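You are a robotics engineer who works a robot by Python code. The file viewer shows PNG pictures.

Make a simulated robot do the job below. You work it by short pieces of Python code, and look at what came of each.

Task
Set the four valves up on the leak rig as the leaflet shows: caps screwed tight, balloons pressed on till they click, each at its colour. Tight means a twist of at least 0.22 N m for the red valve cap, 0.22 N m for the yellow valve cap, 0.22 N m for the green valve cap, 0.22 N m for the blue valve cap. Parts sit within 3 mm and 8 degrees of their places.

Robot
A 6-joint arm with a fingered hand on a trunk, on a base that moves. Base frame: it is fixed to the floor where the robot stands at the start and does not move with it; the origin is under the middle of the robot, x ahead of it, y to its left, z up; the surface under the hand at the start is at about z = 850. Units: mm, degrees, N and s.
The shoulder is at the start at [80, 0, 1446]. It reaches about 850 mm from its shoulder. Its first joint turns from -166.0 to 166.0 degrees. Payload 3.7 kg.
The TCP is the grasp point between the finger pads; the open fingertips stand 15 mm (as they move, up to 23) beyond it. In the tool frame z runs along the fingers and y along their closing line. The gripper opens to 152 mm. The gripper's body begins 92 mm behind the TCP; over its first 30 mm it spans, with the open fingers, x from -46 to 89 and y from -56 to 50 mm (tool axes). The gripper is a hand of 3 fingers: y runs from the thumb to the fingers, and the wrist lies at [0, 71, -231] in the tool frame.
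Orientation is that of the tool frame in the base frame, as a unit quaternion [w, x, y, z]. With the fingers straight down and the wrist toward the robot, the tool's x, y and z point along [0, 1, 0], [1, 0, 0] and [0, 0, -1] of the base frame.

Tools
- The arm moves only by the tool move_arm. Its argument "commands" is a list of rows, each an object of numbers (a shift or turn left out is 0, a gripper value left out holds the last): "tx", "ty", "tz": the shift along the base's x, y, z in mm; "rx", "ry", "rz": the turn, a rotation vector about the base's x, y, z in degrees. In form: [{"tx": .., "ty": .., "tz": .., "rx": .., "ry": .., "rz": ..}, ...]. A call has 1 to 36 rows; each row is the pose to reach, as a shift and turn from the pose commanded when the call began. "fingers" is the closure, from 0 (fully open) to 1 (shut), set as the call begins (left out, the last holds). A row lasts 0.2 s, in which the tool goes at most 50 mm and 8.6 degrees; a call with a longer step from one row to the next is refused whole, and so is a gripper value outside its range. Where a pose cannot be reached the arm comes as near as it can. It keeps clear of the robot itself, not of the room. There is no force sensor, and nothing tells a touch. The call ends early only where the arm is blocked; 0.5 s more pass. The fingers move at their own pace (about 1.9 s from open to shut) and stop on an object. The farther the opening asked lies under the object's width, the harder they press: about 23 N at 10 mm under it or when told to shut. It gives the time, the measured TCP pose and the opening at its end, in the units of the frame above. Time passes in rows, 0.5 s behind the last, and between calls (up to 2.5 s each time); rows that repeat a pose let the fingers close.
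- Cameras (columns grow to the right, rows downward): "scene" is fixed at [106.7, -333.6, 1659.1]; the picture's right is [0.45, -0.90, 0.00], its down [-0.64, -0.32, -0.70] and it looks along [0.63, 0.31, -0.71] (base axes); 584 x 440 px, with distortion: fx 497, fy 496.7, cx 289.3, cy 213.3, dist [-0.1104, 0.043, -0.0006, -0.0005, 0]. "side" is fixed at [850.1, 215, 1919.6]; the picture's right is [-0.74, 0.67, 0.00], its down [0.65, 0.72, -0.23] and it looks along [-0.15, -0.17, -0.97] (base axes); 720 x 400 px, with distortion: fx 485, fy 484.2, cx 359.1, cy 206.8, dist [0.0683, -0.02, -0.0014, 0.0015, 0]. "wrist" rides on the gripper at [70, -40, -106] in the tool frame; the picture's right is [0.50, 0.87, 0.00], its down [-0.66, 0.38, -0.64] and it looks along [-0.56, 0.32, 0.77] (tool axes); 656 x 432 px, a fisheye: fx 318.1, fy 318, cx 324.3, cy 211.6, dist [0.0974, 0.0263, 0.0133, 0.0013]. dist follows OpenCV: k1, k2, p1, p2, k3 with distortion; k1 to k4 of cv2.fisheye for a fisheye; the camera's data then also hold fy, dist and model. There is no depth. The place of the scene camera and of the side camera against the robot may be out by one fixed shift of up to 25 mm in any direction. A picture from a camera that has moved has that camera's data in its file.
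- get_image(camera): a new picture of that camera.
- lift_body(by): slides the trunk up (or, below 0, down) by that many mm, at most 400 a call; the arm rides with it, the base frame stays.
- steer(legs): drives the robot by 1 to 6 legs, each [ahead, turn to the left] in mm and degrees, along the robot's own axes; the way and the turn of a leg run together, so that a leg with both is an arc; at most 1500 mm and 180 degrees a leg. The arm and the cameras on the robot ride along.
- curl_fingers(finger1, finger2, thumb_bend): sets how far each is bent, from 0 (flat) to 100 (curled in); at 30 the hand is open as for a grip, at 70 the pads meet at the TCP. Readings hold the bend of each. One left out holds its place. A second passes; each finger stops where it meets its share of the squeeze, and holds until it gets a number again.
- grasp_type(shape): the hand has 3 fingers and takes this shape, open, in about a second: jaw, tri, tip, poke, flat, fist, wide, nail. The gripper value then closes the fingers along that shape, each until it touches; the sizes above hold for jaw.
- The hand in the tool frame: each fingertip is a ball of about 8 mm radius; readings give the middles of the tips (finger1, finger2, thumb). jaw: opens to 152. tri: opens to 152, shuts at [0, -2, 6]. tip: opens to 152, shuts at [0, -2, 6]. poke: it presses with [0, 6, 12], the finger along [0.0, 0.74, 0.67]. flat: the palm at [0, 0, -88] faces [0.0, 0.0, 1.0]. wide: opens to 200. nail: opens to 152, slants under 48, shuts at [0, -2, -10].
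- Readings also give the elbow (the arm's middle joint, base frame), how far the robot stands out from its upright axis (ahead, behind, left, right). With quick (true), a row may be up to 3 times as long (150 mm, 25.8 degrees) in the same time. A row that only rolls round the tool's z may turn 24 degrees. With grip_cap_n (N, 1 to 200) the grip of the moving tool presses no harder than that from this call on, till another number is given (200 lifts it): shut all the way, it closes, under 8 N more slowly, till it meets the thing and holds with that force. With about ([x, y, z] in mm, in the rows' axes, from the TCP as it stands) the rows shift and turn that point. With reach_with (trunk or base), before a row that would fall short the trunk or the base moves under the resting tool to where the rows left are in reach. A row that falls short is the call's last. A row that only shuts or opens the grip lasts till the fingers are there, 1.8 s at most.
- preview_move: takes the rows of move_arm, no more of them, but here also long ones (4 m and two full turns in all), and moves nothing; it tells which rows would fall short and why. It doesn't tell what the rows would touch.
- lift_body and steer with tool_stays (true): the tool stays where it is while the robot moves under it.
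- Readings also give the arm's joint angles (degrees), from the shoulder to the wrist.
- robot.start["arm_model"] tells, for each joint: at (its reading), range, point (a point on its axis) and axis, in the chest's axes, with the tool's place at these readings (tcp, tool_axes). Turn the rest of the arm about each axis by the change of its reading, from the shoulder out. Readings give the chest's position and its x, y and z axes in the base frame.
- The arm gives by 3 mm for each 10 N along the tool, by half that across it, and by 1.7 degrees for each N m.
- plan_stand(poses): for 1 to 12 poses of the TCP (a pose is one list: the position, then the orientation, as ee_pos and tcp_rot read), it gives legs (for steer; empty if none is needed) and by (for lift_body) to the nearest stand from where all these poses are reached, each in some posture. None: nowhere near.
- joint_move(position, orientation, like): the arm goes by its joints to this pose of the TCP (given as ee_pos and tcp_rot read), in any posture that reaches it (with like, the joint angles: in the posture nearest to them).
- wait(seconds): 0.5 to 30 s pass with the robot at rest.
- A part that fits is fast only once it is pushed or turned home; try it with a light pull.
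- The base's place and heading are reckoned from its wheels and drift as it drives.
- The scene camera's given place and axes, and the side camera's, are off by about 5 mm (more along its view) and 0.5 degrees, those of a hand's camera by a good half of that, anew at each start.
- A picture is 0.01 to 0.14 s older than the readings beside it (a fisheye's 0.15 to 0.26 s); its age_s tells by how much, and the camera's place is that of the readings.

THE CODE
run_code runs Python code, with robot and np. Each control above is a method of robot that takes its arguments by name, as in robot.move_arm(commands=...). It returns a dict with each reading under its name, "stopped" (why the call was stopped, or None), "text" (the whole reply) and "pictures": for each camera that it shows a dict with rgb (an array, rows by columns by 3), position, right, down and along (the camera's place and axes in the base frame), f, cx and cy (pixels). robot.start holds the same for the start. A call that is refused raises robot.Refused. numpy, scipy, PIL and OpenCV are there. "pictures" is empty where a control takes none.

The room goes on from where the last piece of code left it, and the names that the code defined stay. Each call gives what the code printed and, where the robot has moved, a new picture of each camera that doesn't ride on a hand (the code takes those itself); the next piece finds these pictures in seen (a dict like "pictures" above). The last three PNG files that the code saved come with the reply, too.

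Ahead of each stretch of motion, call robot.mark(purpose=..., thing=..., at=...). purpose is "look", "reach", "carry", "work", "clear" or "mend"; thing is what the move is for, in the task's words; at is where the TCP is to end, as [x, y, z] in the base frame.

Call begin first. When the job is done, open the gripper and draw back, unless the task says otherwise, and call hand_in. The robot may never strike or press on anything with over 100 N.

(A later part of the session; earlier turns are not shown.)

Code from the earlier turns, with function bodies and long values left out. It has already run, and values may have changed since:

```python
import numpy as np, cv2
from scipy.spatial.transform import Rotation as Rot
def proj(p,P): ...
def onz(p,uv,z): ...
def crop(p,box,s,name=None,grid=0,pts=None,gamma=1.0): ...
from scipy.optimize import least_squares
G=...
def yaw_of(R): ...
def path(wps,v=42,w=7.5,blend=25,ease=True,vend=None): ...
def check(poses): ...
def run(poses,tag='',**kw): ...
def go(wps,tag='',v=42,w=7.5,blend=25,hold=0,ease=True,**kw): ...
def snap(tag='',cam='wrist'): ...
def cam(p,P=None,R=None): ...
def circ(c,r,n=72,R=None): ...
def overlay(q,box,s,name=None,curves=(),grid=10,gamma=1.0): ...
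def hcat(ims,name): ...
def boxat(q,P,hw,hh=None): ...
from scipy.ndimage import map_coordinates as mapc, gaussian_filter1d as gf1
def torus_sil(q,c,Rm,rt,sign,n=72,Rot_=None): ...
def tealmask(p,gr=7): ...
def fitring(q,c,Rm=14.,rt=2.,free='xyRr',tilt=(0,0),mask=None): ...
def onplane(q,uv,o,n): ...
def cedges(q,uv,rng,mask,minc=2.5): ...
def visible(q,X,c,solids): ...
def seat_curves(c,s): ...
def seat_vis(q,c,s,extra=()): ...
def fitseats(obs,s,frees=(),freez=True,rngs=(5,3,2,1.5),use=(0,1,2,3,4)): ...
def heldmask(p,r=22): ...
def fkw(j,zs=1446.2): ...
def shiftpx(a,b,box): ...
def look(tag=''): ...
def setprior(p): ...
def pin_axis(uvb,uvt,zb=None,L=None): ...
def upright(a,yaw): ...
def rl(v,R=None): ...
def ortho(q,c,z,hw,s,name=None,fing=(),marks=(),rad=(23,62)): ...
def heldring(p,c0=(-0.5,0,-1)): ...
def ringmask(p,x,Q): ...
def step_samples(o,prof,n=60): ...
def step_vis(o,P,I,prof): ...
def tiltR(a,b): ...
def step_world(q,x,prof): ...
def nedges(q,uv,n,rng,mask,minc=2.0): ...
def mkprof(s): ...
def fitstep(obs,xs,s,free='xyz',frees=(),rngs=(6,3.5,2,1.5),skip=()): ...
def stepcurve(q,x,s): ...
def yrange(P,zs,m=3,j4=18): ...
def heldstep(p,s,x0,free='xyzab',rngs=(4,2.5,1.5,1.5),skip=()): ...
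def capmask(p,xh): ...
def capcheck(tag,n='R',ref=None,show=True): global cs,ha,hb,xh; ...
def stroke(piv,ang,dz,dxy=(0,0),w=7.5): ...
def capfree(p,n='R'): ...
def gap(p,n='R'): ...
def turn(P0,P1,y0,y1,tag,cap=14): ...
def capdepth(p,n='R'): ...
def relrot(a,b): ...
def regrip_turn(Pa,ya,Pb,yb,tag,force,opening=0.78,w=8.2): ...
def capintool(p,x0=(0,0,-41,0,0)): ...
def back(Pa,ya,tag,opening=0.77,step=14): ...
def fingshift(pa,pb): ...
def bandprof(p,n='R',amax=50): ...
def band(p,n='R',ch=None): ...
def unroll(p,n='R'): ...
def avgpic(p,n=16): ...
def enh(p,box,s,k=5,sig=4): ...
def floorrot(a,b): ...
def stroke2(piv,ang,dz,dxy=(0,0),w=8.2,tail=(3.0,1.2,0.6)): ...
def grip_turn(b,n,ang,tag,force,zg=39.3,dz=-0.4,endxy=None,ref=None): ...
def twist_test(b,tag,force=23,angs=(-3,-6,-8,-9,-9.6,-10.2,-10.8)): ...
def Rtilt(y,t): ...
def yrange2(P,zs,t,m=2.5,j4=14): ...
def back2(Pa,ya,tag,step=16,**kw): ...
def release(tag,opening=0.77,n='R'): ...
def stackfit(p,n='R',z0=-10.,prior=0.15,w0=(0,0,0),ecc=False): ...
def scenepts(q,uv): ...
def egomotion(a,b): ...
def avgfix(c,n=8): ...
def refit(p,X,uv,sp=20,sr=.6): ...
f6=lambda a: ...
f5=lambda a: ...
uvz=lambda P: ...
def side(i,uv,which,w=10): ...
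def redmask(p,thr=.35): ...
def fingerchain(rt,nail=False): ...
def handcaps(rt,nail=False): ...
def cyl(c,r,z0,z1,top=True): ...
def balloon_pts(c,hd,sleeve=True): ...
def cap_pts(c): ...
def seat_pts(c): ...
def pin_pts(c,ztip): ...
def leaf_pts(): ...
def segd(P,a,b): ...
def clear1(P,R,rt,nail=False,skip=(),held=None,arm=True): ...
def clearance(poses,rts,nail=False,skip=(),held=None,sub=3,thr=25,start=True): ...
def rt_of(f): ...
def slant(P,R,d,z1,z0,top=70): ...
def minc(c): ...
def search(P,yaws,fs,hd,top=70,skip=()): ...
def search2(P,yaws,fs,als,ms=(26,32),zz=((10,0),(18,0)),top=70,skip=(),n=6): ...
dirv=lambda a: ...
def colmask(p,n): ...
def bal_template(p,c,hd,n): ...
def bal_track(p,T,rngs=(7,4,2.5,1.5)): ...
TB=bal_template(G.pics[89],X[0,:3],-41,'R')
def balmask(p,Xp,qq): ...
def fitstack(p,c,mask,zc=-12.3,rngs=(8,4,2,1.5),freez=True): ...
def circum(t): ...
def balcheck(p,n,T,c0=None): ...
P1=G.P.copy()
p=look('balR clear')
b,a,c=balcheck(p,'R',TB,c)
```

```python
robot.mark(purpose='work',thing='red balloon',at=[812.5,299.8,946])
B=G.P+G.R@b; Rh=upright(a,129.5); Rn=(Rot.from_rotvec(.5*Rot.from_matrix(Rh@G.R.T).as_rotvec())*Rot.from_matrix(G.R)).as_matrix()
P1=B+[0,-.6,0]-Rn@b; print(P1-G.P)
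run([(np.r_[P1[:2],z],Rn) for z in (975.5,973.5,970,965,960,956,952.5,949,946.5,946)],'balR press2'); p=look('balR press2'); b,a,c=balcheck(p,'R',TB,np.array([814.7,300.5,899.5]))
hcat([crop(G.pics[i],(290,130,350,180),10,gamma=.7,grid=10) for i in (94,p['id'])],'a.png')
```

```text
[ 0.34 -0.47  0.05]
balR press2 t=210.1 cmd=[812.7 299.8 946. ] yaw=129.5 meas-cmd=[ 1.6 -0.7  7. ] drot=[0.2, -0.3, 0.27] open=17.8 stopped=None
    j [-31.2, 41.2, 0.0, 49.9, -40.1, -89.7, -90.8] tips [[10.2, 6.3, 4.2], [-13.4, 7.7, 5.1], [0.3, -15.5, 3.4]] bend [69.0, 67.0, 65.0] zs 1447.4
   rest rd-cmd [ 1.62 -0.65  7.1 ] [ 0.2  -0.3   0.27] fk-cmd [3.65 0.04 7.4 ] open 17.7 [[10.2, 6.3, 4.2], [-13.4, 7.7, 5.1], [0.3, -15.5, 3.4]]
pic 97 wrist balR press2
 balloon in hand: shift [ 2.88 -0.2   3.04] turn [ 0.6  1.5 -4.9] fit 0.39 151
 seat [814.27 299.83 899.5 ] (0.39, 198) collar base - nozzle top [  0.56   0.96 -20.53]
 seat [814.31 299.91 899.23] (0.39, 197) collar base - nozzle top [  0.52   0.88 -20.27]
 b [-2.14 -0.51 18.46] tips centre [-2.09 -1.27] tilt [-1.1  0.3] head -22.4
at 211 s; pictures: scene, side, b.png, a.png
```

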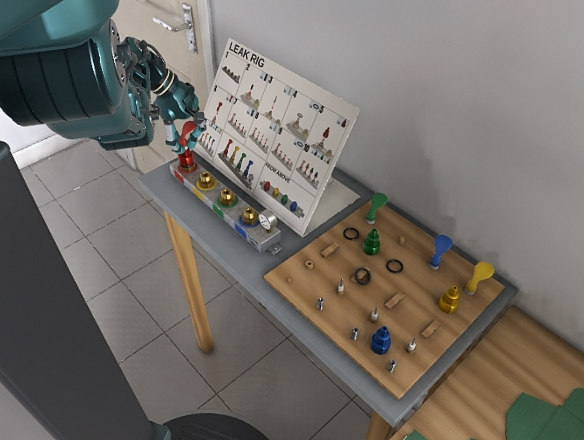

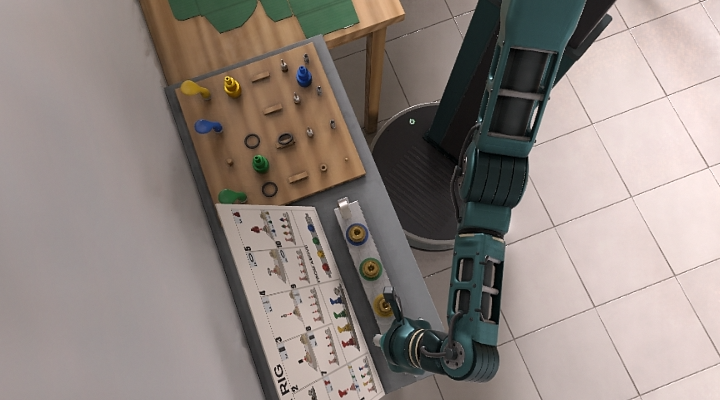

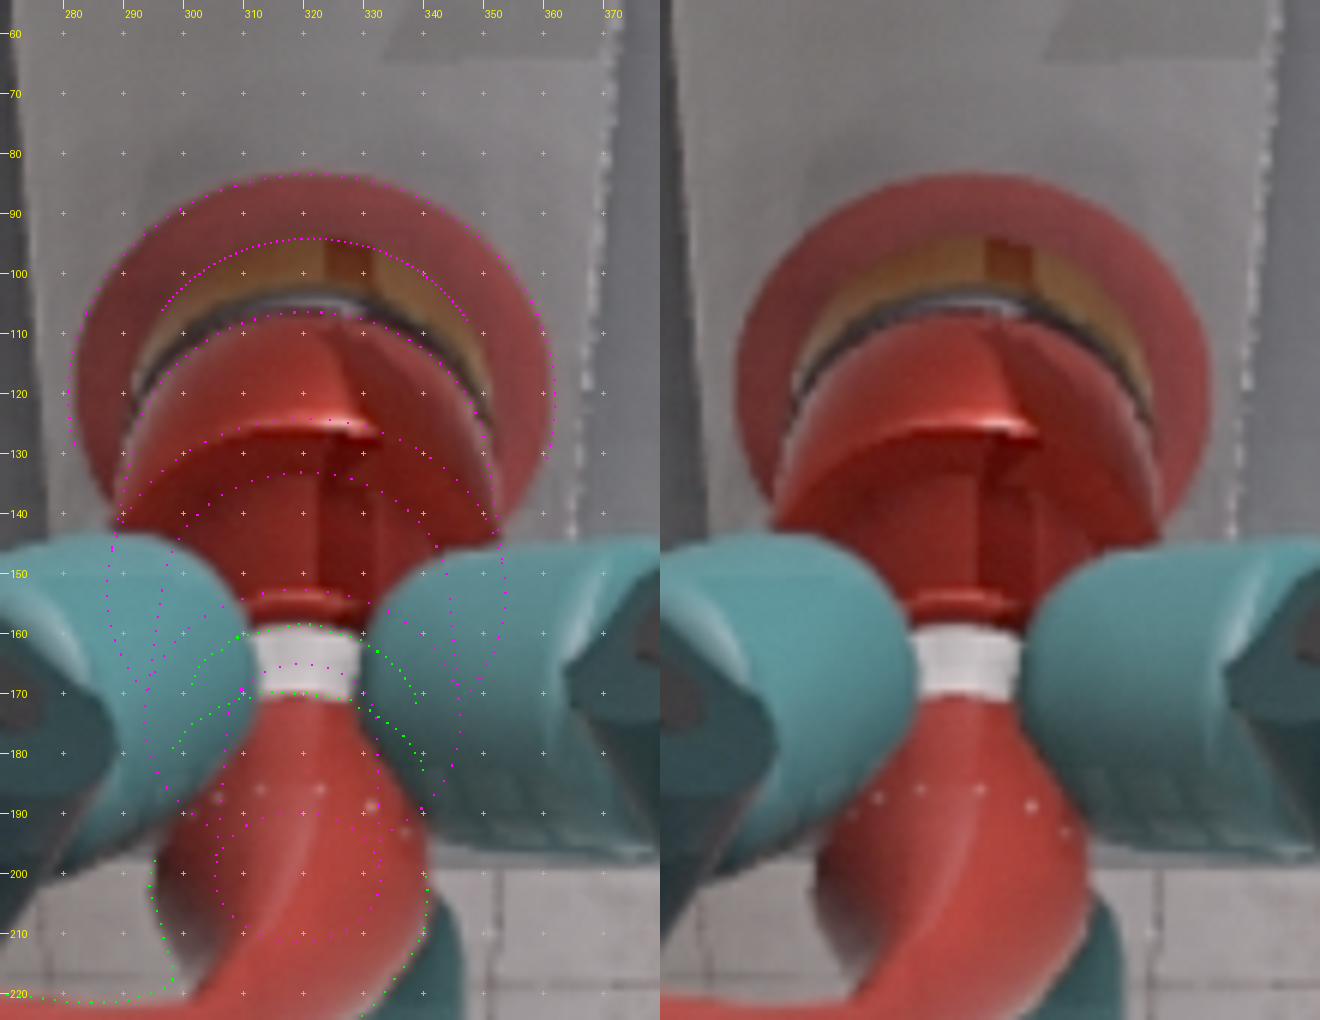

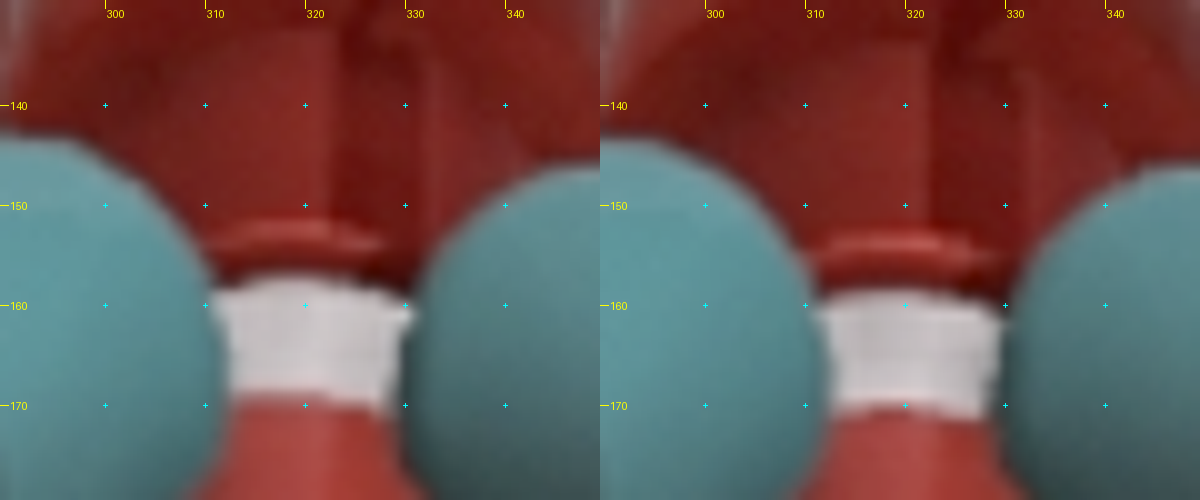

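```python
def stepgap(p):
    a=p['rgb'].astype(float); col=a[135:175,315:323].mean(1); v=np.arange(135,175); vv=np.arange(136,173,.05)
    w=mapc(col[:,2],[vv-135],order=3); g=np.gradient(w); i=np.argmax(g*(vv>150)*(vv<165)); r=mapc(col[:,0],[vv-135],order=3); j=np.argmax(r*(vv<vv[i]-2.2)*(vv>vv[i]-16))
    return round(vv[j],2),round(vv[i],2),round(vv[i]-vv[j],2)
P1=G.P.copy(); run([(np.r_[P1[:2],z],G.R) for z in (949.5,952.5,954.2,954.8)],'balR pull2'); p=look('balR pull2'); b,a,c=balcheck(p,'R',TB,np.array([814.7,300.3,906]))
print([stepgap(G.pics[i]) for i in (94,95,97,p['id'])])
hcat([crop(G.pics[i],(290,130,350,180),10,gamma=.7,grid=10) for i in (97,p['id'])],'a.png')
```

```text
balR pull2 t=212.1 cmd=[812.7 299.8 954.8] yaw=129.5 meas-cmd=[ 0.6 -1.2 -0.1] drot=[0.15, 0.17, 0.27] open=17.2 stopped=None
    j [-31.1, 41.0, 0.0, 50.9, -39.9, -90.5, -91.7] tips [[9.8, 5.7, 6.6], [-14.7, 7.5, 5.3], [-0.3, -15.3, 4.8]] bend [68.0, 67.0, 65.0] zs 1446.8
   rest rd-cmd [ 0.72 -1.15 -0.2 ] [0.15 0.17 0.27] fk-cmd [ 2.23 -1.23  0.52] open 17.5 [[10.4, 5.1, 3.9], [-14.7, 7.5, 5.3], [-0.3, -15.3, 4.8]]
pic 98 wrist balR pull2
 balloon in hand: shift [2.61 0.02 1.88] turn [ 0.6  1.2 -4.6] fit 0.31 149
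 seat [814.6 300.4 906. ] (0.31, 206) collar base - nozzle top [ -0.04   0.51 -19.4 ]
 seat [814.56 300.3  906.36] (0.33, 203) collar base - nozzle top [ -0.     0.62 -19.75]
 b [-2.   -0.24 19.62] tips centre [-2.84 -0.96] tilt [-0.9  0.4] head -22.1
[(np.float64(152.4), np.float64(157.5), np.float64(5.1)), (np.float64(146.75), np.float64(157.25), np.float64(10.5)), (np.float64(153.9), np.float64(158.6), np.float64(4.7)), (np.float64(152.4), np.float64(157.45), np.float64(5.05))]
at 213 s; pictures: scene, side, b.png, a.png
```

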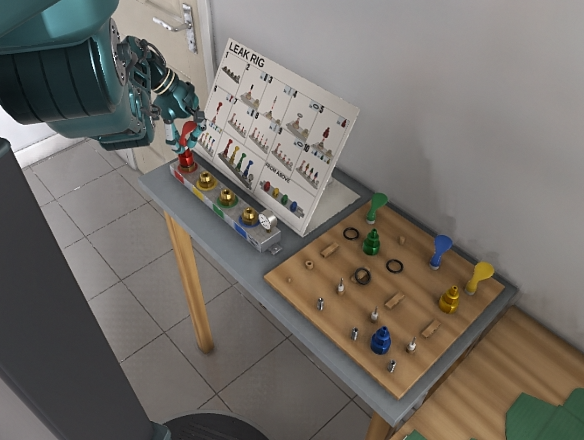

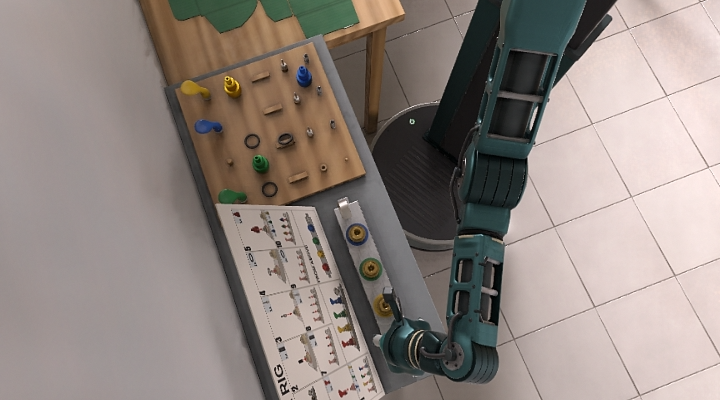

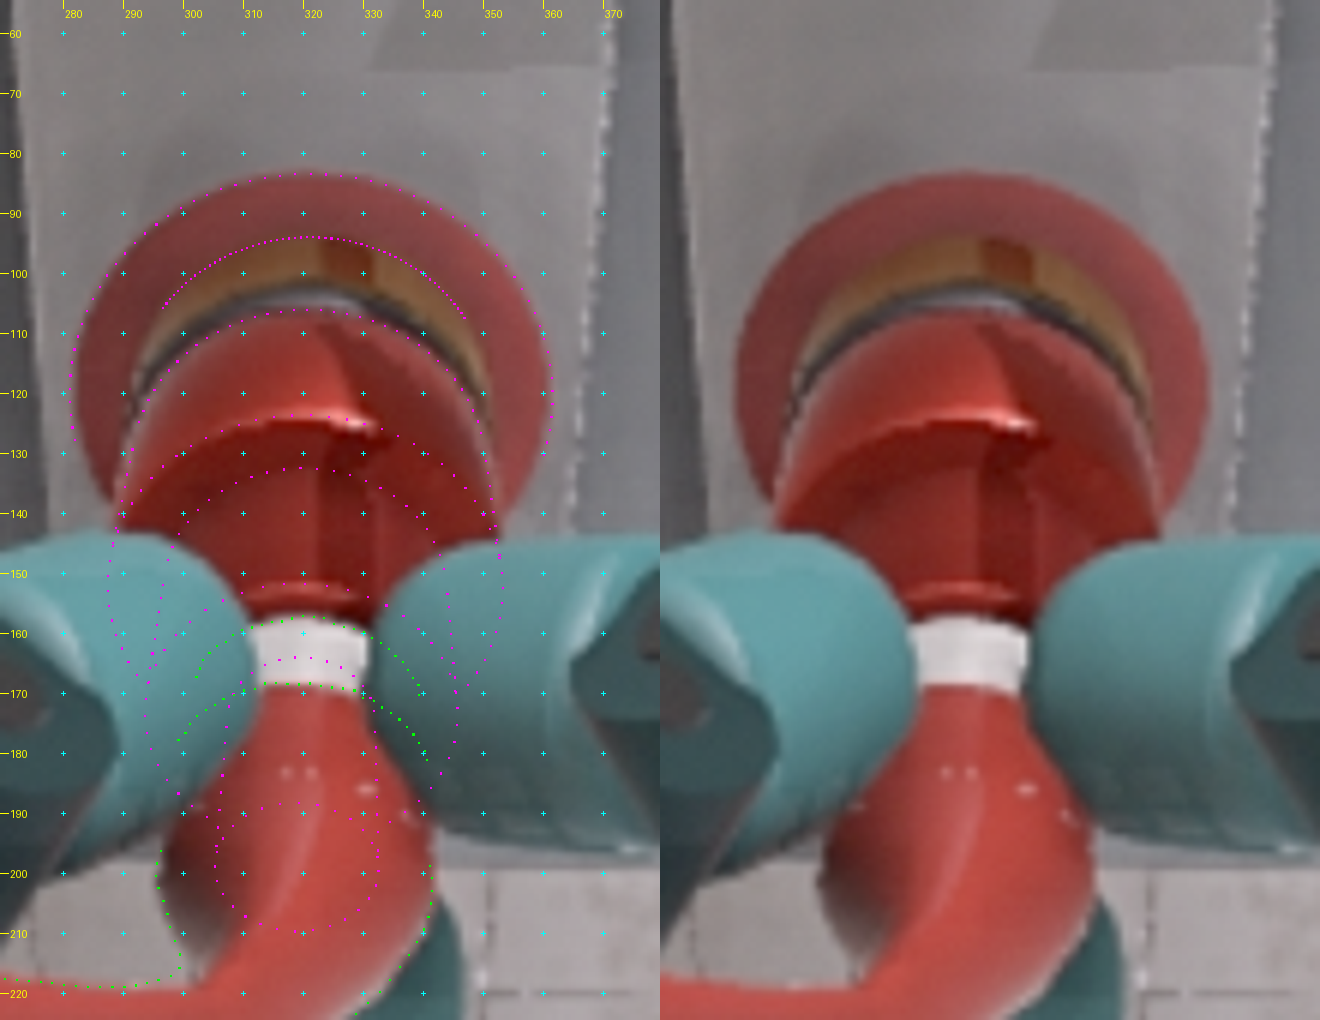

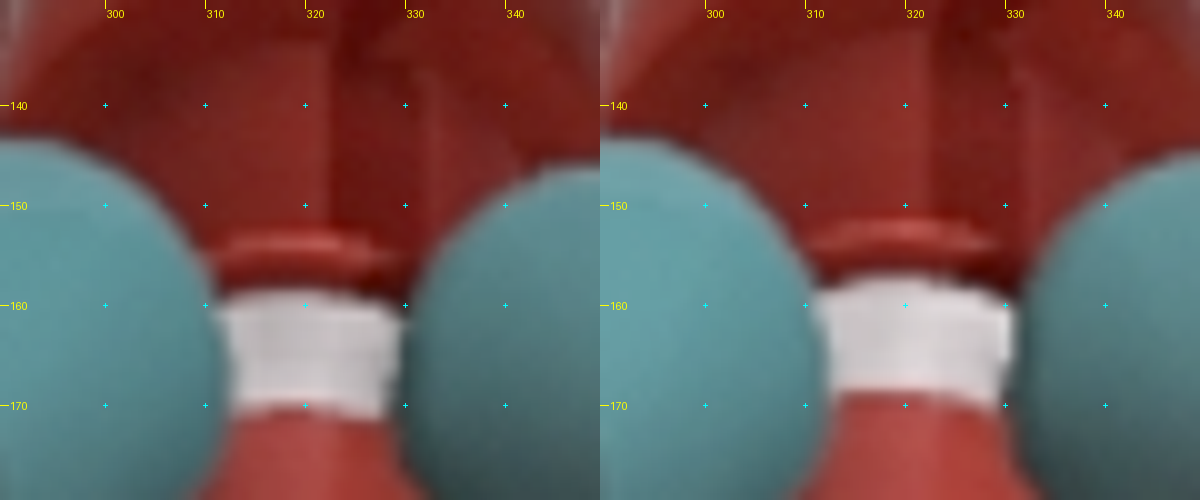

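```python
run([(G.P+[0,0,1.3],G.R)],'balR pull3'); p=look('balR pull3'); b,a,c=balcheck(p,'R',TB,np.array([814.7,300.3,907]))
print([[float(v) for v in stepgap(G.pics[i])] for i in (94,95,97,98,p['id'])]); print(egomotion(98,p['id']))
hcat([crop(G.pics[i],(290,130,350,180),10,gamma=.7,grid=10) for i in (98,p['id'])],'a.png')
```

```text
balR pull3 t=213.3 cmd=[812.7 299.8 956.1] yaw=129.5 meas-cmd=[ 0.7 -1.2 -1.3] drot=[0.0, 0.24, 0.27] open=17.5 stopped=None
    j [-31.2, 41.0, 0.0, 51.0, -40.0, -90.6, -91.7] tips [[9.9, 6.8, 5.5], [-13.3, 8.3, 5.4], [-0.3, -15.3, 4.8]] bend [68.0, 67.0, 65.0] zs 1446.7
   rest rd-cmd [ 0.72 -1.05 -1.2 ] [0.   0.24 0.27] fk-cmd [ 1.46 -0.69 -0.79] open 16.9 [[9.9, 6.8, 5.5], [-14.1, 8.5, 4.6], [-0.3, -15.3, 4.8]]
pic 99 wrist balR pull3
 balloon in hand: shift [ 2.62 -0.    1.54] turn [ 0.8  1.2 -4.5] fit 0.28 151
 seat [814.67 300.28 907.  ] (0.3, 198) collar base - nozzle top [ -0.1    0.65 -19.43]
 seat [814.6  300.09 907.58] (0.31, 197) collar base - nozzle top [ -0.04   0.85 -20.02]
 b [-2.01 -0.23 19.95] tips centre [-2.7  -0.79] tilt [-0.9  0.5] head -22.0
[[152.4, 157.5, 5.1], [146.75, 157.25, 10.5], [153.9, 158.6, 4.7], [152.4, 157.45, 5.05], [152.3, 157.35, 5.05]]
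(array([-0.02,  0.16, -0.92, -0.03,  0.04, -0.03]), [228, 251], 0.2)
at 214 s; pictures: scene, side, b.png, a.png
```

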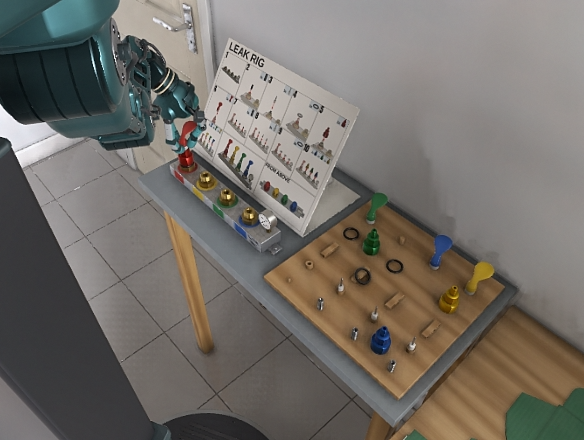

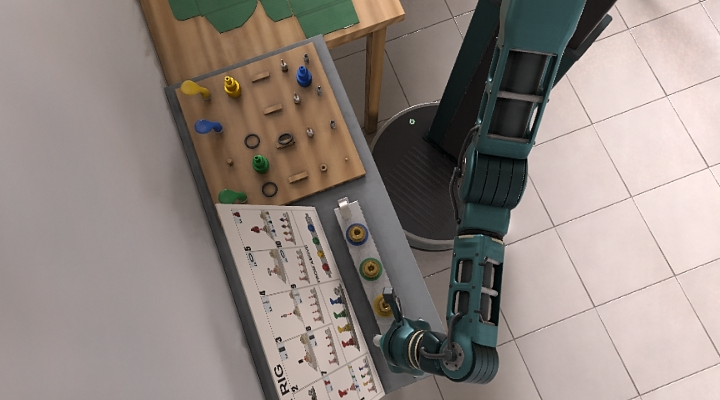

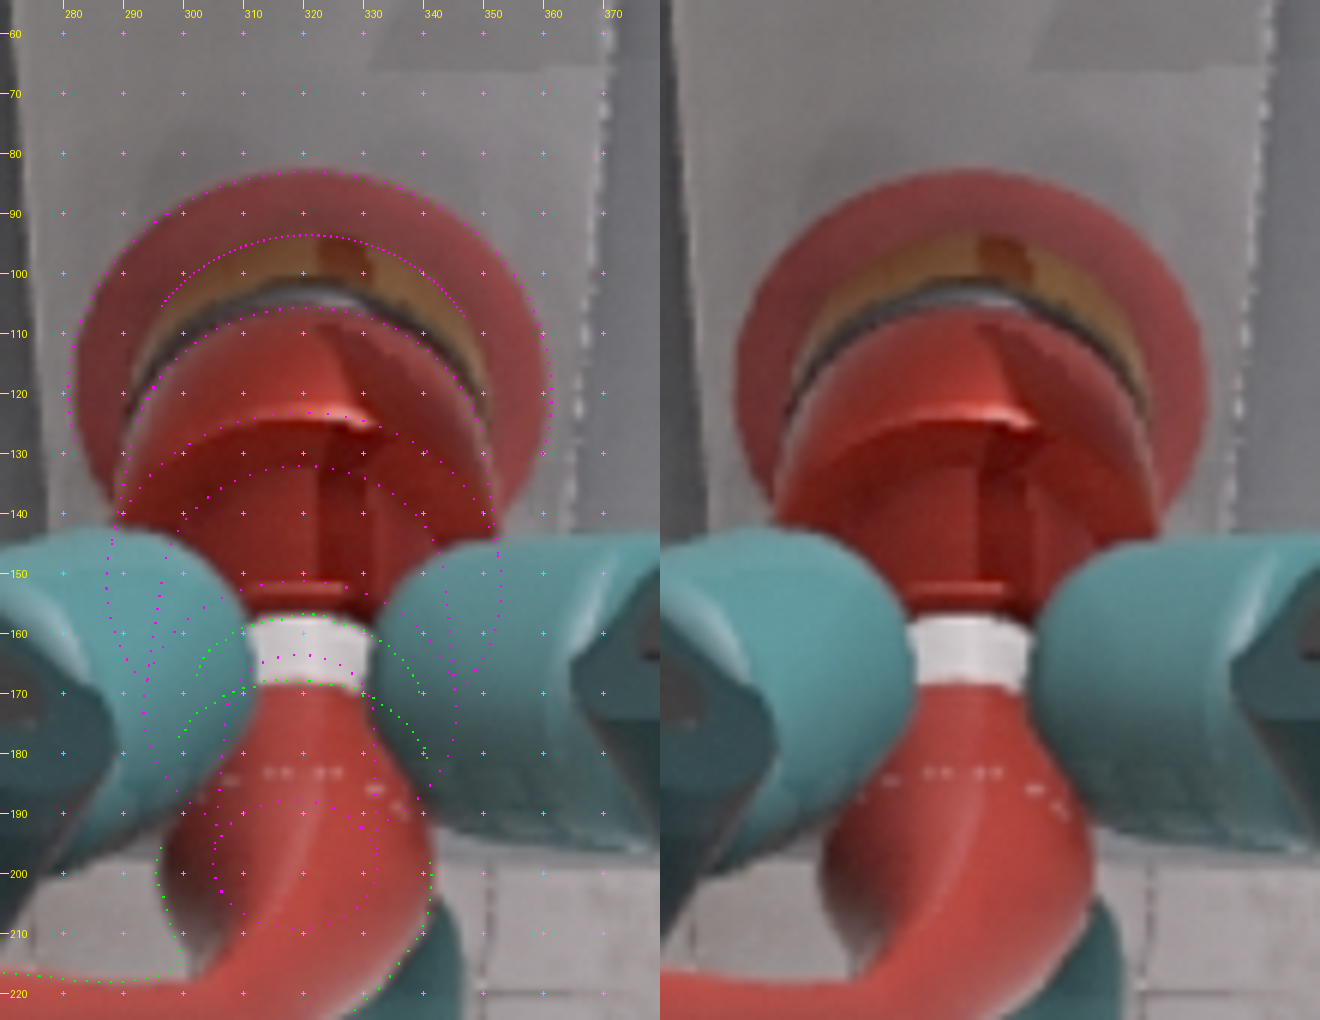

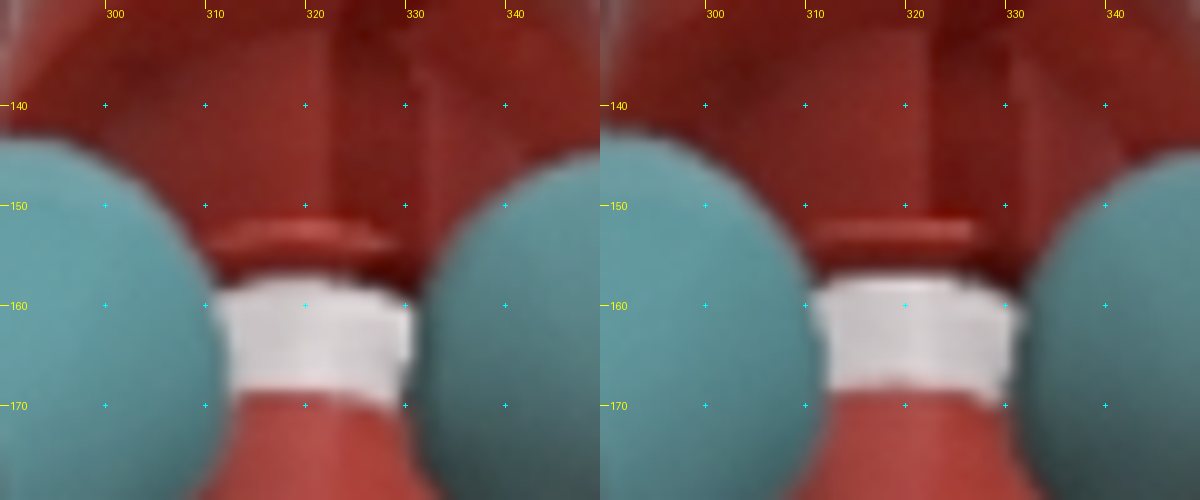

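```python
G.obs['balR']=balloon_pts((814.9,300.3,932.8),-21.5)
S2=np.array([601.5,-148.7,883.5])
P0=G.P+[0,0,-1.5]; out=P0+28*dirv(194)
wps=[(out+[0,0,8],129.5),(out+[-8,-6,62],129.5),((720,200,1012),128),((625,-95,975),120),(S2+[0,0,48],118),(S2+[0,0,22],118)]
ps=[(P0,G.R.copy())]*2+path(wps,blend=14); print(len(ps),check(ps)); dd=np.array([2.2,.5,-1.5])
print(clearance([(P+dd,R) for P,R in ps],rt_of(.71),start=False,thr=30))
hcat([crop(G.pics[i],(285,120,365,230),5,gamma=.7,grid=10) for i in (5,7,14,15)],'a.png')
for i in range(3,28): p=G.pics[i]; print(i,p['tag'],np.round(p['cmdP'],1),round(yaw_of(p['cmdR']),1),np.round(np.array(p['rd']['ee_pos'])-p['cmdP'],1))
```

```text
18 [24. 24. 19. 11.  6.  4.  2.  3.  4.  6.  9. 13. 18. 18. 20. 24. 24. 25.]
{'balR': (4.4, 'th2', 1), 'capR': (10.0, 'f23', 1), 'S2': (18.2, 'f13', 16), 'P2': (22.4, 'th3', 16)}
3 hoverS1 [633. -71. 925.] 121.8 [ 0.5 -1.   1.9]
4 hoverS1b [633. -71. 925.] 121.8 [ 0.5 -1.   1.9]
5 atS1 [631.8 -69.7 888. ] 121.8 [ 1.6 -1.6 -0.1]
6 atS1b [632.6 -68.2 883.5] 121.8 [ 0.8 -2.   1.5]
7 gripS1 [632.6 -68.2 883.5] 121.8 [ 0.5 -2.1  1.3]
8 overG [762. 150. 972.] 152.0 [ 0.1  0.1 -1. ]
9 hoverR [817. 303. 950.] 159.0 [ 2.5 -1.1  1.5]
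10 hoverR rest [817. 303. 950.] 159.0 [ 2.5 -1.1  1.5]
11 hoverR wait [817. 303. 950.] 159.0 [ 2.4 -1.1  1.7]
12 aboveR [815.  297.8 937.1] 159.0 [ 1.6 -1.7  2.7]
13 inR [815.9 297.3 923. ] 159.0 [0.7 1.7 5.4]
14 aboveR2 [815.3 300.9 930. ] 159.0 [ 1.9 -1.9  1.2]
15 inR2 [815.2 301.5 920. ] 159.0 [ 0.6 -1.6  2.6]
16 upR [800. 265. 965.] 156.0 [ 2.6 -1.6 -0.2]
17 atP1 [682.7 -89.  882. ] 135.0 [ 1.1 -1.6  0.6]
18 gripP1 [682.7 -89.  882. ] 135.0 [ 1.  -1.8  1.1]
19 liftP1 [682.7 -89.  925. ] 135.0 [ 2.4 -1.2 -0.3]
20 pinHoverR [813.9 298.9 961.6] 159.0 [-0.5  1.5 -0.9]
21 pinAboveR [814.3 298.2 939.7] 159.0 [ 2.  -1.9 -1.1]
22 pinInR [814.8 298.9 926.9] 159.0 [ 2.3 -0.4  4.1]
23 pinUpR [814.8 298.9 933.5] 159.0 [ 1.3  0.2 -0.4]
24 pinOverR [814.3 298.6 934.1] 159.0 [ 1.4  0.  -1.4]
25 pinIn2 [814.4 298.4 929.1] 159.0 [ 1.3 -0.1  0.6]
26 pinIn3 [814.2 298.5 924.6] 159.0 [0.9 0.  0.8]
27 upR pin [810. 283. 978.] 158.0 [ 2.2 -1.8 -0.2]
at 214 s; pictures: a.png
```

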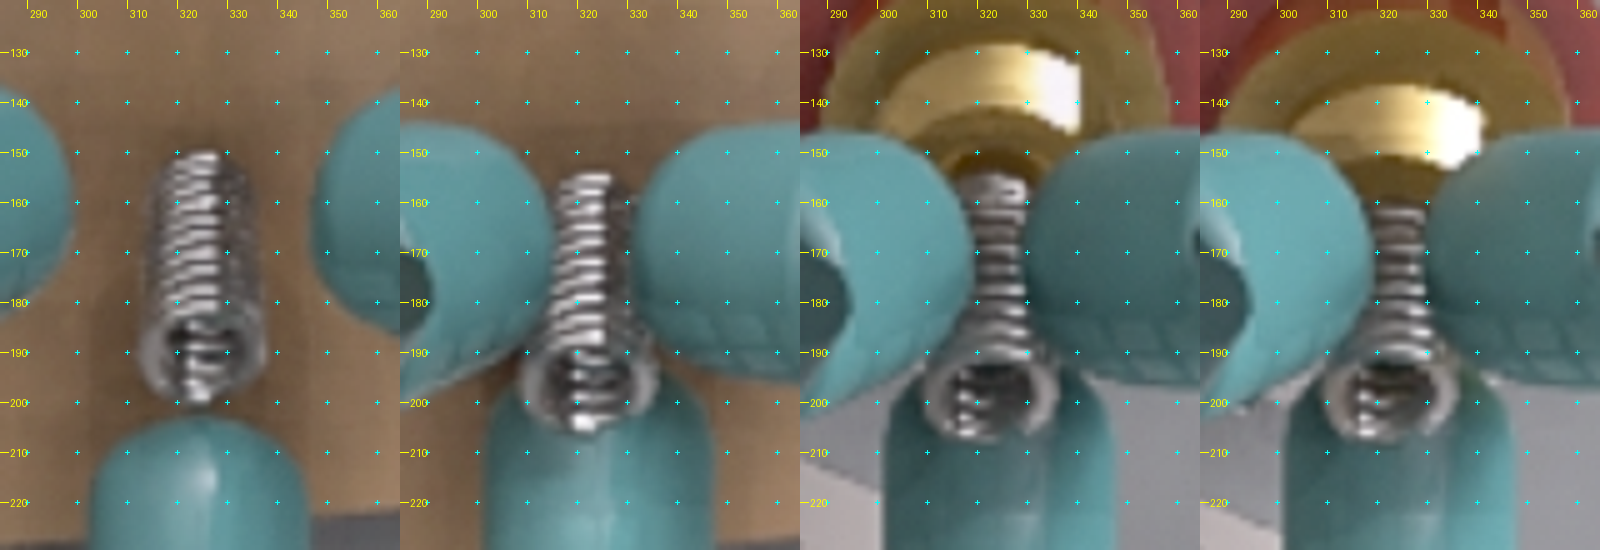

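```python
wps=[(out+[0,0,6],129.5),(P0+52*dirv(200)+[0,0,22],130),((700,150,985),128),(S2+[8,22,72],119),(S2+[0,0,22],118)]
ps=[(P0,G.R.copy())]*2+path(wps,blend=22); print(len(ps),check(ps))
c=clearance([(P+dd,R) for P,R in ps],rt_of(.71),start=False,thr=30); print(c); assert minc(c)>4 and check(ps).min()>3
robot.mark(purpose='clear',thing='red balloon',at=ps[4][0].tolist())
k=4; run(ps[:k],'leave balR',fingers=0.71); pv=snap('left balR')
crop(pv,(150,50,450,330),4,'a.png',gamma=.8)
```

```text
17 [24. 24. 19. 12.  9.  7.  7.  7.  9. 12. 16. 20. 20. 20. 23. 25. 25.]
{'balR': (4.7, 'th2', 1), 'capR': (9.8, 'f23', 1), 'S2': (18.2, 'f13', 15), 'P2': (21.5, 'th3', 15)}
leave balR t=215.2 cmd=[762.4 277.4 976.2] yaw=129.9 meas-cmd=[ 3.3 -0.7 -0.5] drot=[0.11, 0.04, -0.32] open=44.7 stopped=None
    j [-33.0, 30.2, 0.0, 75.8, -41.1, -102.7, -99.7] tips [[25.9, 14.9, 6.1], [-26.7, 15.3, 6.1], [-0.8, -29.9, 5.5]] bend [59.0, 58.0, 58.0] zs 1446.6
pic 100 wrist left balR
at 215 s; pictures: scene, side, a.png
```

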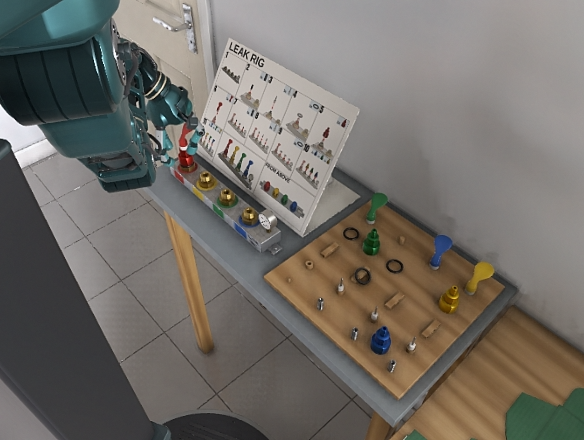

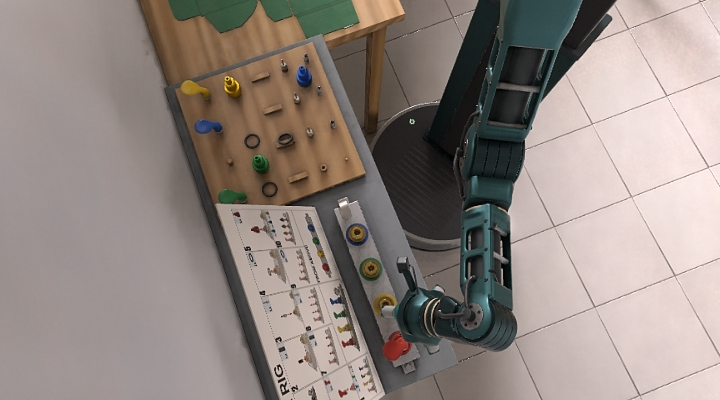

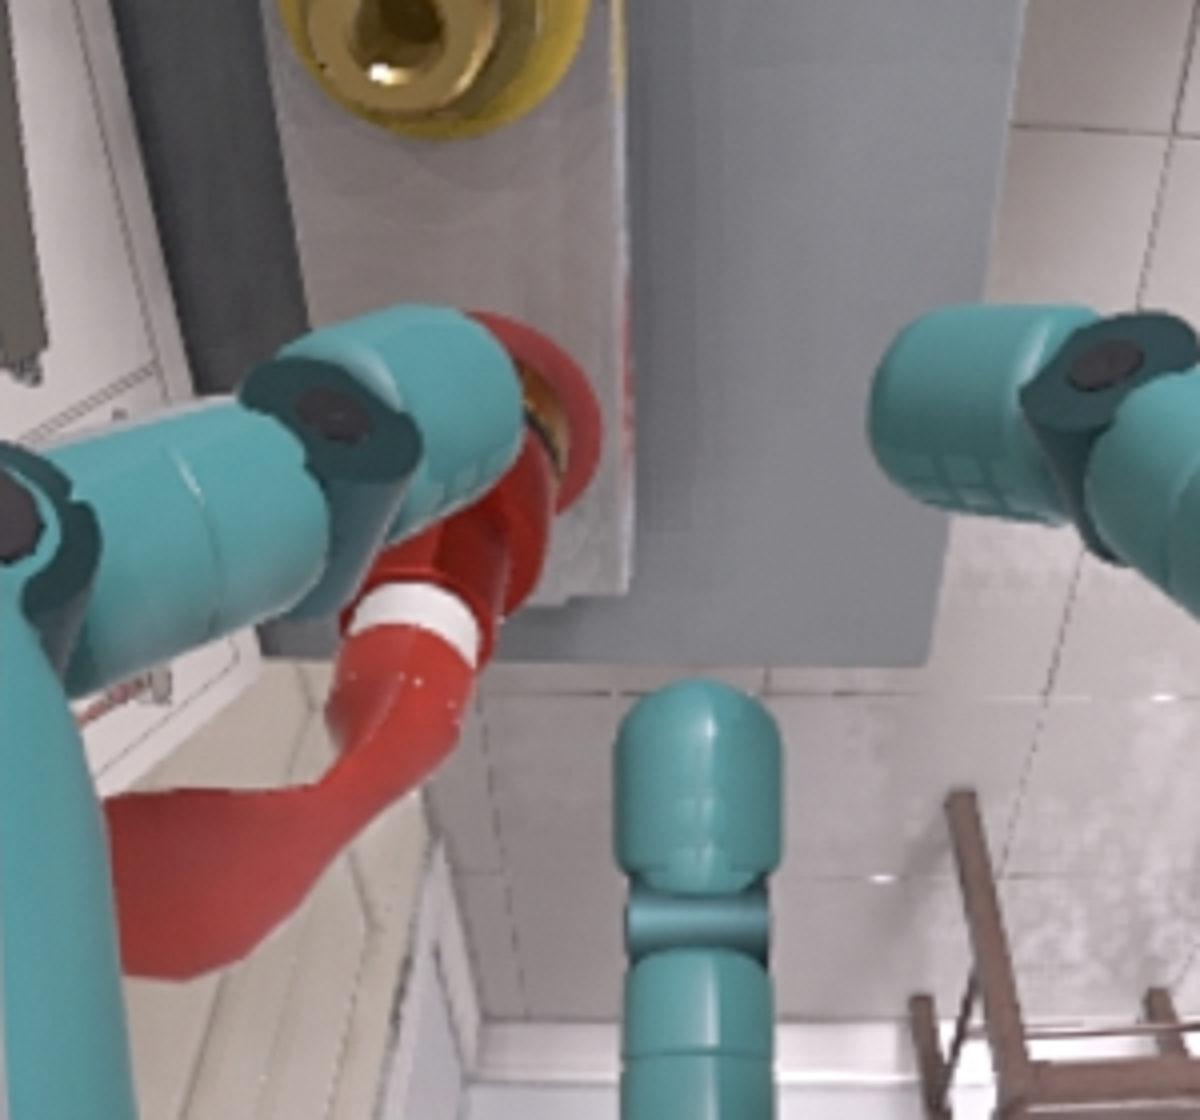

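```python
robot.mark(purpose='reach',thing='spring',at=S2.tolist())
ps=path(wps[2:],blend=22); c=clearance([(P+dd,R) for P,R in ps],rt_of(.75),start=False,thr=30); print(c,check(ps)); assert minc(c)>8
run(ps,'over S2',fingers=0.81); p=look('over S2'); q=cam(p)
G.spr=[5.4,26.,3.7,26.]
def fitspring(p,c,free='xy',rngs=(7,4,2,1.5)):
    X,t,e=fitstep([(cam(p),tealmask(p,5))],[np.r_[c[:2],c[2],0,0]],G.spr,free=free,skip=(3,5),rngs=rngs); return X[0],e
x,e=fitspring(p,np.r_[S2[:2],857.5]); print(x,e)
overlay(q,boxat(q,np.r_[S2[:2],872],40),10,'b.png',[stepcurve(q,x,G.spr)],gamma=.7); crop(p,(0,0,656,432),2,'a.png',gamma=.8)
```

```text
{'S2': (15.7, 'f13', 11), 'P2': (22.4, 'th3', 11)} [10.  8.  7.  7.  8. 11. 15. 19. 20. 20. 23. 25. 25.]
over S2 t=218.2 cmd=[ 601.5 -148.7  905.5] yaw=118.0 meas-cmd=[-0.7 -2.4 -1.5] drot=[0.0, 0.0, -0.23] open=28.6 stopped=None
    j [38.0, -10.9, 0.0, 115.0, -21.1, -70.1, -147.1] tips [[20.3, 10.5, 5.9], [-20.4, 10.5, 5.7], [0.8, -23.4, 5.7]] bend [62.0, 62.0, 62.0] zs 1445.6
   rest rd-cmd [-0.5 -2.1 -1.3] [-0.14  0.08 -0.12] fk-cmd [ 1.1  -0.73 -1.83] open 28.6 [[20.3, 10.5, 5.9], [-20.4, 10.5, 5.7], [0.8, -23.4, 5.7]]
pic 101 wrist over S2
[ 603.2  -147.11  857.5     0.      0.  ] (0.61, 105)
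at 219 s; pictures: scene, side, b.png, a.png
```

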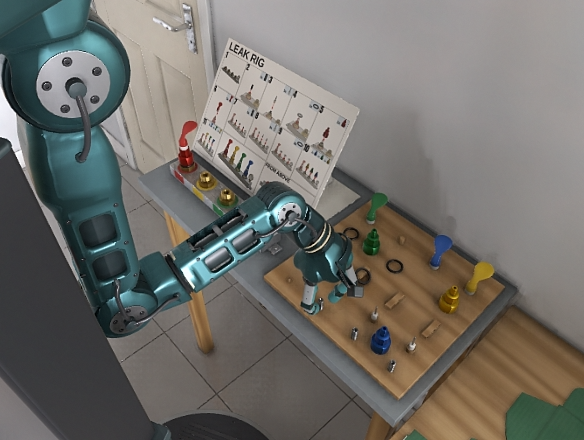

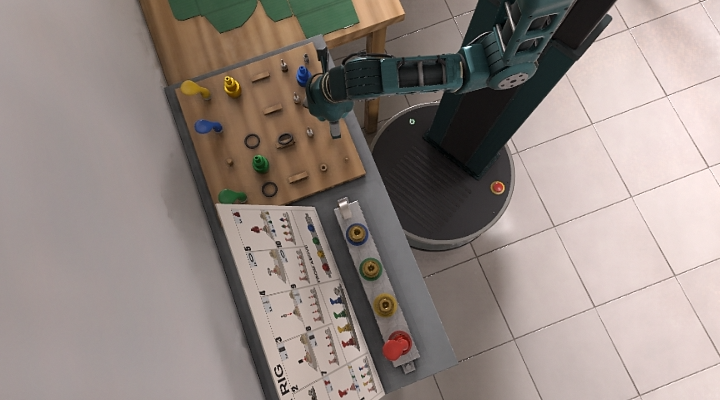

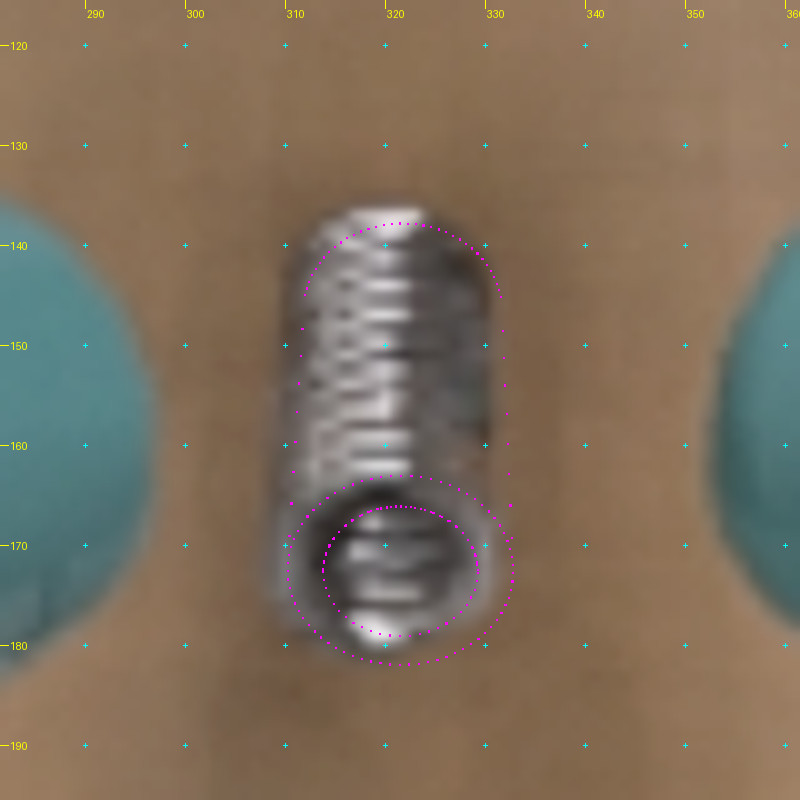

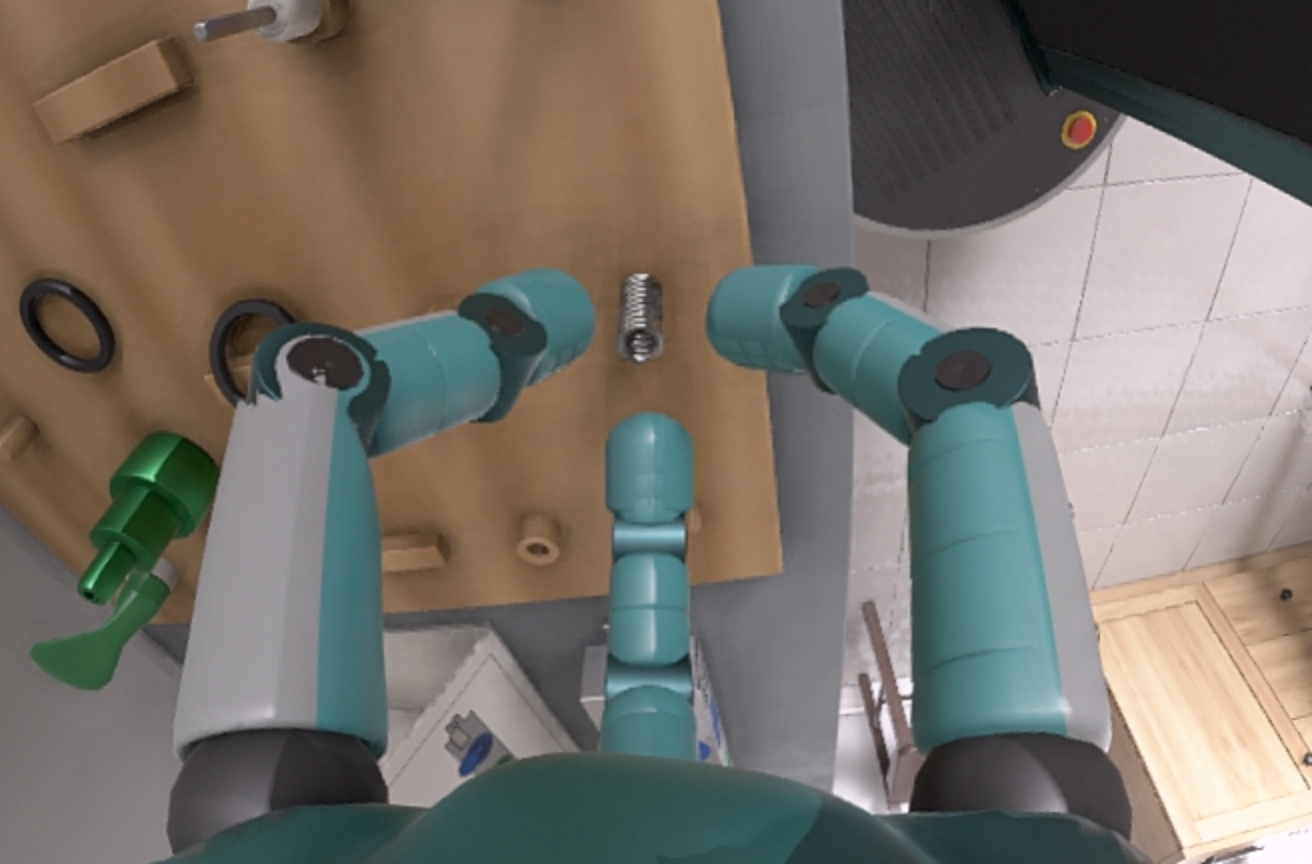

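```python
from scipy.spatial import ConvexHull
def sdist(H,U):
    E=ConvexHull(H).equations; return (U@E[:,:2].T+E[:,2]).max(1)
def fitgrey(p,c,parts,free=(0,1),srch=5):
    """silhouette fit of a grey upright part (list of r,z0,z1) against wood, by colour"""
    q=cam(p); a=p['rgb'].astype(float); C=(a[...,0]-a[...,2])/(a[...,0]+a[...,2]+10); tm=tealmask(p,7); c=np.array(c,float)
    def sd(c,U): return np.min([sdist(proj(q,np.r_[circ(c+[0,0,z0],r,32),circ(c+[0,0,z1],r,32)]),U) for r,z0,z1 in parts],0)
    uv=proj(q,np.array([c+[0,0,parts[0][1]],c+[0,0,parts[-1][2]]])); lo=(uv.min(0)-30).astype(int).clip(0); hi=(uv.max(0)+30).astype(int).clip(None,[655,431])
    U=np.mgrid[lo[0]:hi[0],lo[1]:hi[1]].reshape(2,-1).T; U=U[~tm[U[:,1],U[:,0]]]; V=C[U[:,1],U[:,0]]; hiV=np.percentile(V,60); U=U.astype(float); loV=np.percentile(V,4); V=((V-loV)/(hiV-loV)).clip(0,1)
    f=lambda c,w=1.:1/(1+np.exp(-np.clip(sd(c,U)/w*1.5,-30,30)))-V
    c=min((c+[dx,dy,0] for dx in np.arange(-srch,srch+.1,2.5) for dy in np.arange(-srch,srch+.1,2.5)),key=lambda c:(f(c)**2).sum()); free=list(free)
    def g(x): d=c.copy(); d[free]=x; return f(d)
    o=least_squares(g,c[free],diff_step=1e-5); c[free]=o.x; return c
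SPR=[(5.4,0,26)]
for z in (857.5,859): print(fitgrey(p,np.r_[S2[:2],z],SPR))
print(fitgrey(p,np.r_[S2[:2],858],SPR,free=(0,1,2)), onz(q,(319.8,171.2),884.5))
print('S1 check',fitgrey(G.pics[6],[632.6,-68.2,857.5],SPR),fitgrey(G.pics[5],[632.6,-68.2,857.5],SPR,free=(0,1,2)))
print('ringB',fitring(q,np.array([762.7,-246,860.]),15.4,2.42,free='xyz'))
```

```text
[ 603.71 -148.21  857.5 ]
[ 603.22 -148.96  859.  ]
[ 603.2  -148.99  859.05] [ 603.09 -148.82  884.5 ]
S1 check [632.08 -68.79 857.5 ] [631.78 -68.2  857.26]
ringB (array([ 764.7 , -246.12,  861.11,   15.4 ,    2.42,    0.  ,    0.  ]), 0.11233418954191739, 143)
at 219 s; pictures: none, as the robot has not moved
```

```python
def descend_grip(P,tag,cap,v=14,R=None):
    go([(np.array(P,float),R)],tag+' down',v=v,w=5)
    run([(G.P.copy(),G.R.copy())],tag+' grip',fingers=1.0,grip_cap_n=cap); return snap(tag+' grip')
p=descend_grip([603.0,-149.0,884.5],'S2',6)
hcat([crop(G.pics[i],(285,120,365,230),7,gamma=.7,grid=10) for i in (7,p['id'])],'a.png')
```

```text
S2 down t=219.7 cmd=[ 603.  -149.   884.5] yaw=118.0 meas-cmd=[ 2.7 -2.4  0.2] drot=[-0.14, 0.08, -0.12] open=28.6 stopped=None
    j [37.6, -10.6, 0.0, 110.6, -22.0, -66.2, -145.1] tips [[20.3, 10.5, 5.9], [-20.4, 10.5, 5.7], [0.8, -23.4, 5.7]] bend [62.0, 62.0, 62.0] zs 1445.6
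S2 grip t=221.0 cmd=[ 603.  -149.   884.5] yaw=118.0 meas-cmd=[ 2.5 -2.4  0.3] drot=[-0.14, 0.08, -0.12] open=8.0 stopped=None
    j [37.6, -10.6, 0.0, 110.7, -22.0, -66.2, -145.1] tips [[10.6, 6.0, 6.0], [-8.9, 4.6, 5.7], [-0.5, -11.6, 6.2]] bend [68.0, 69.0, 67.0] zs 1445.6
pic 102 wrist S2 grip
at 221 s; pictures: scene, side, a.png
```

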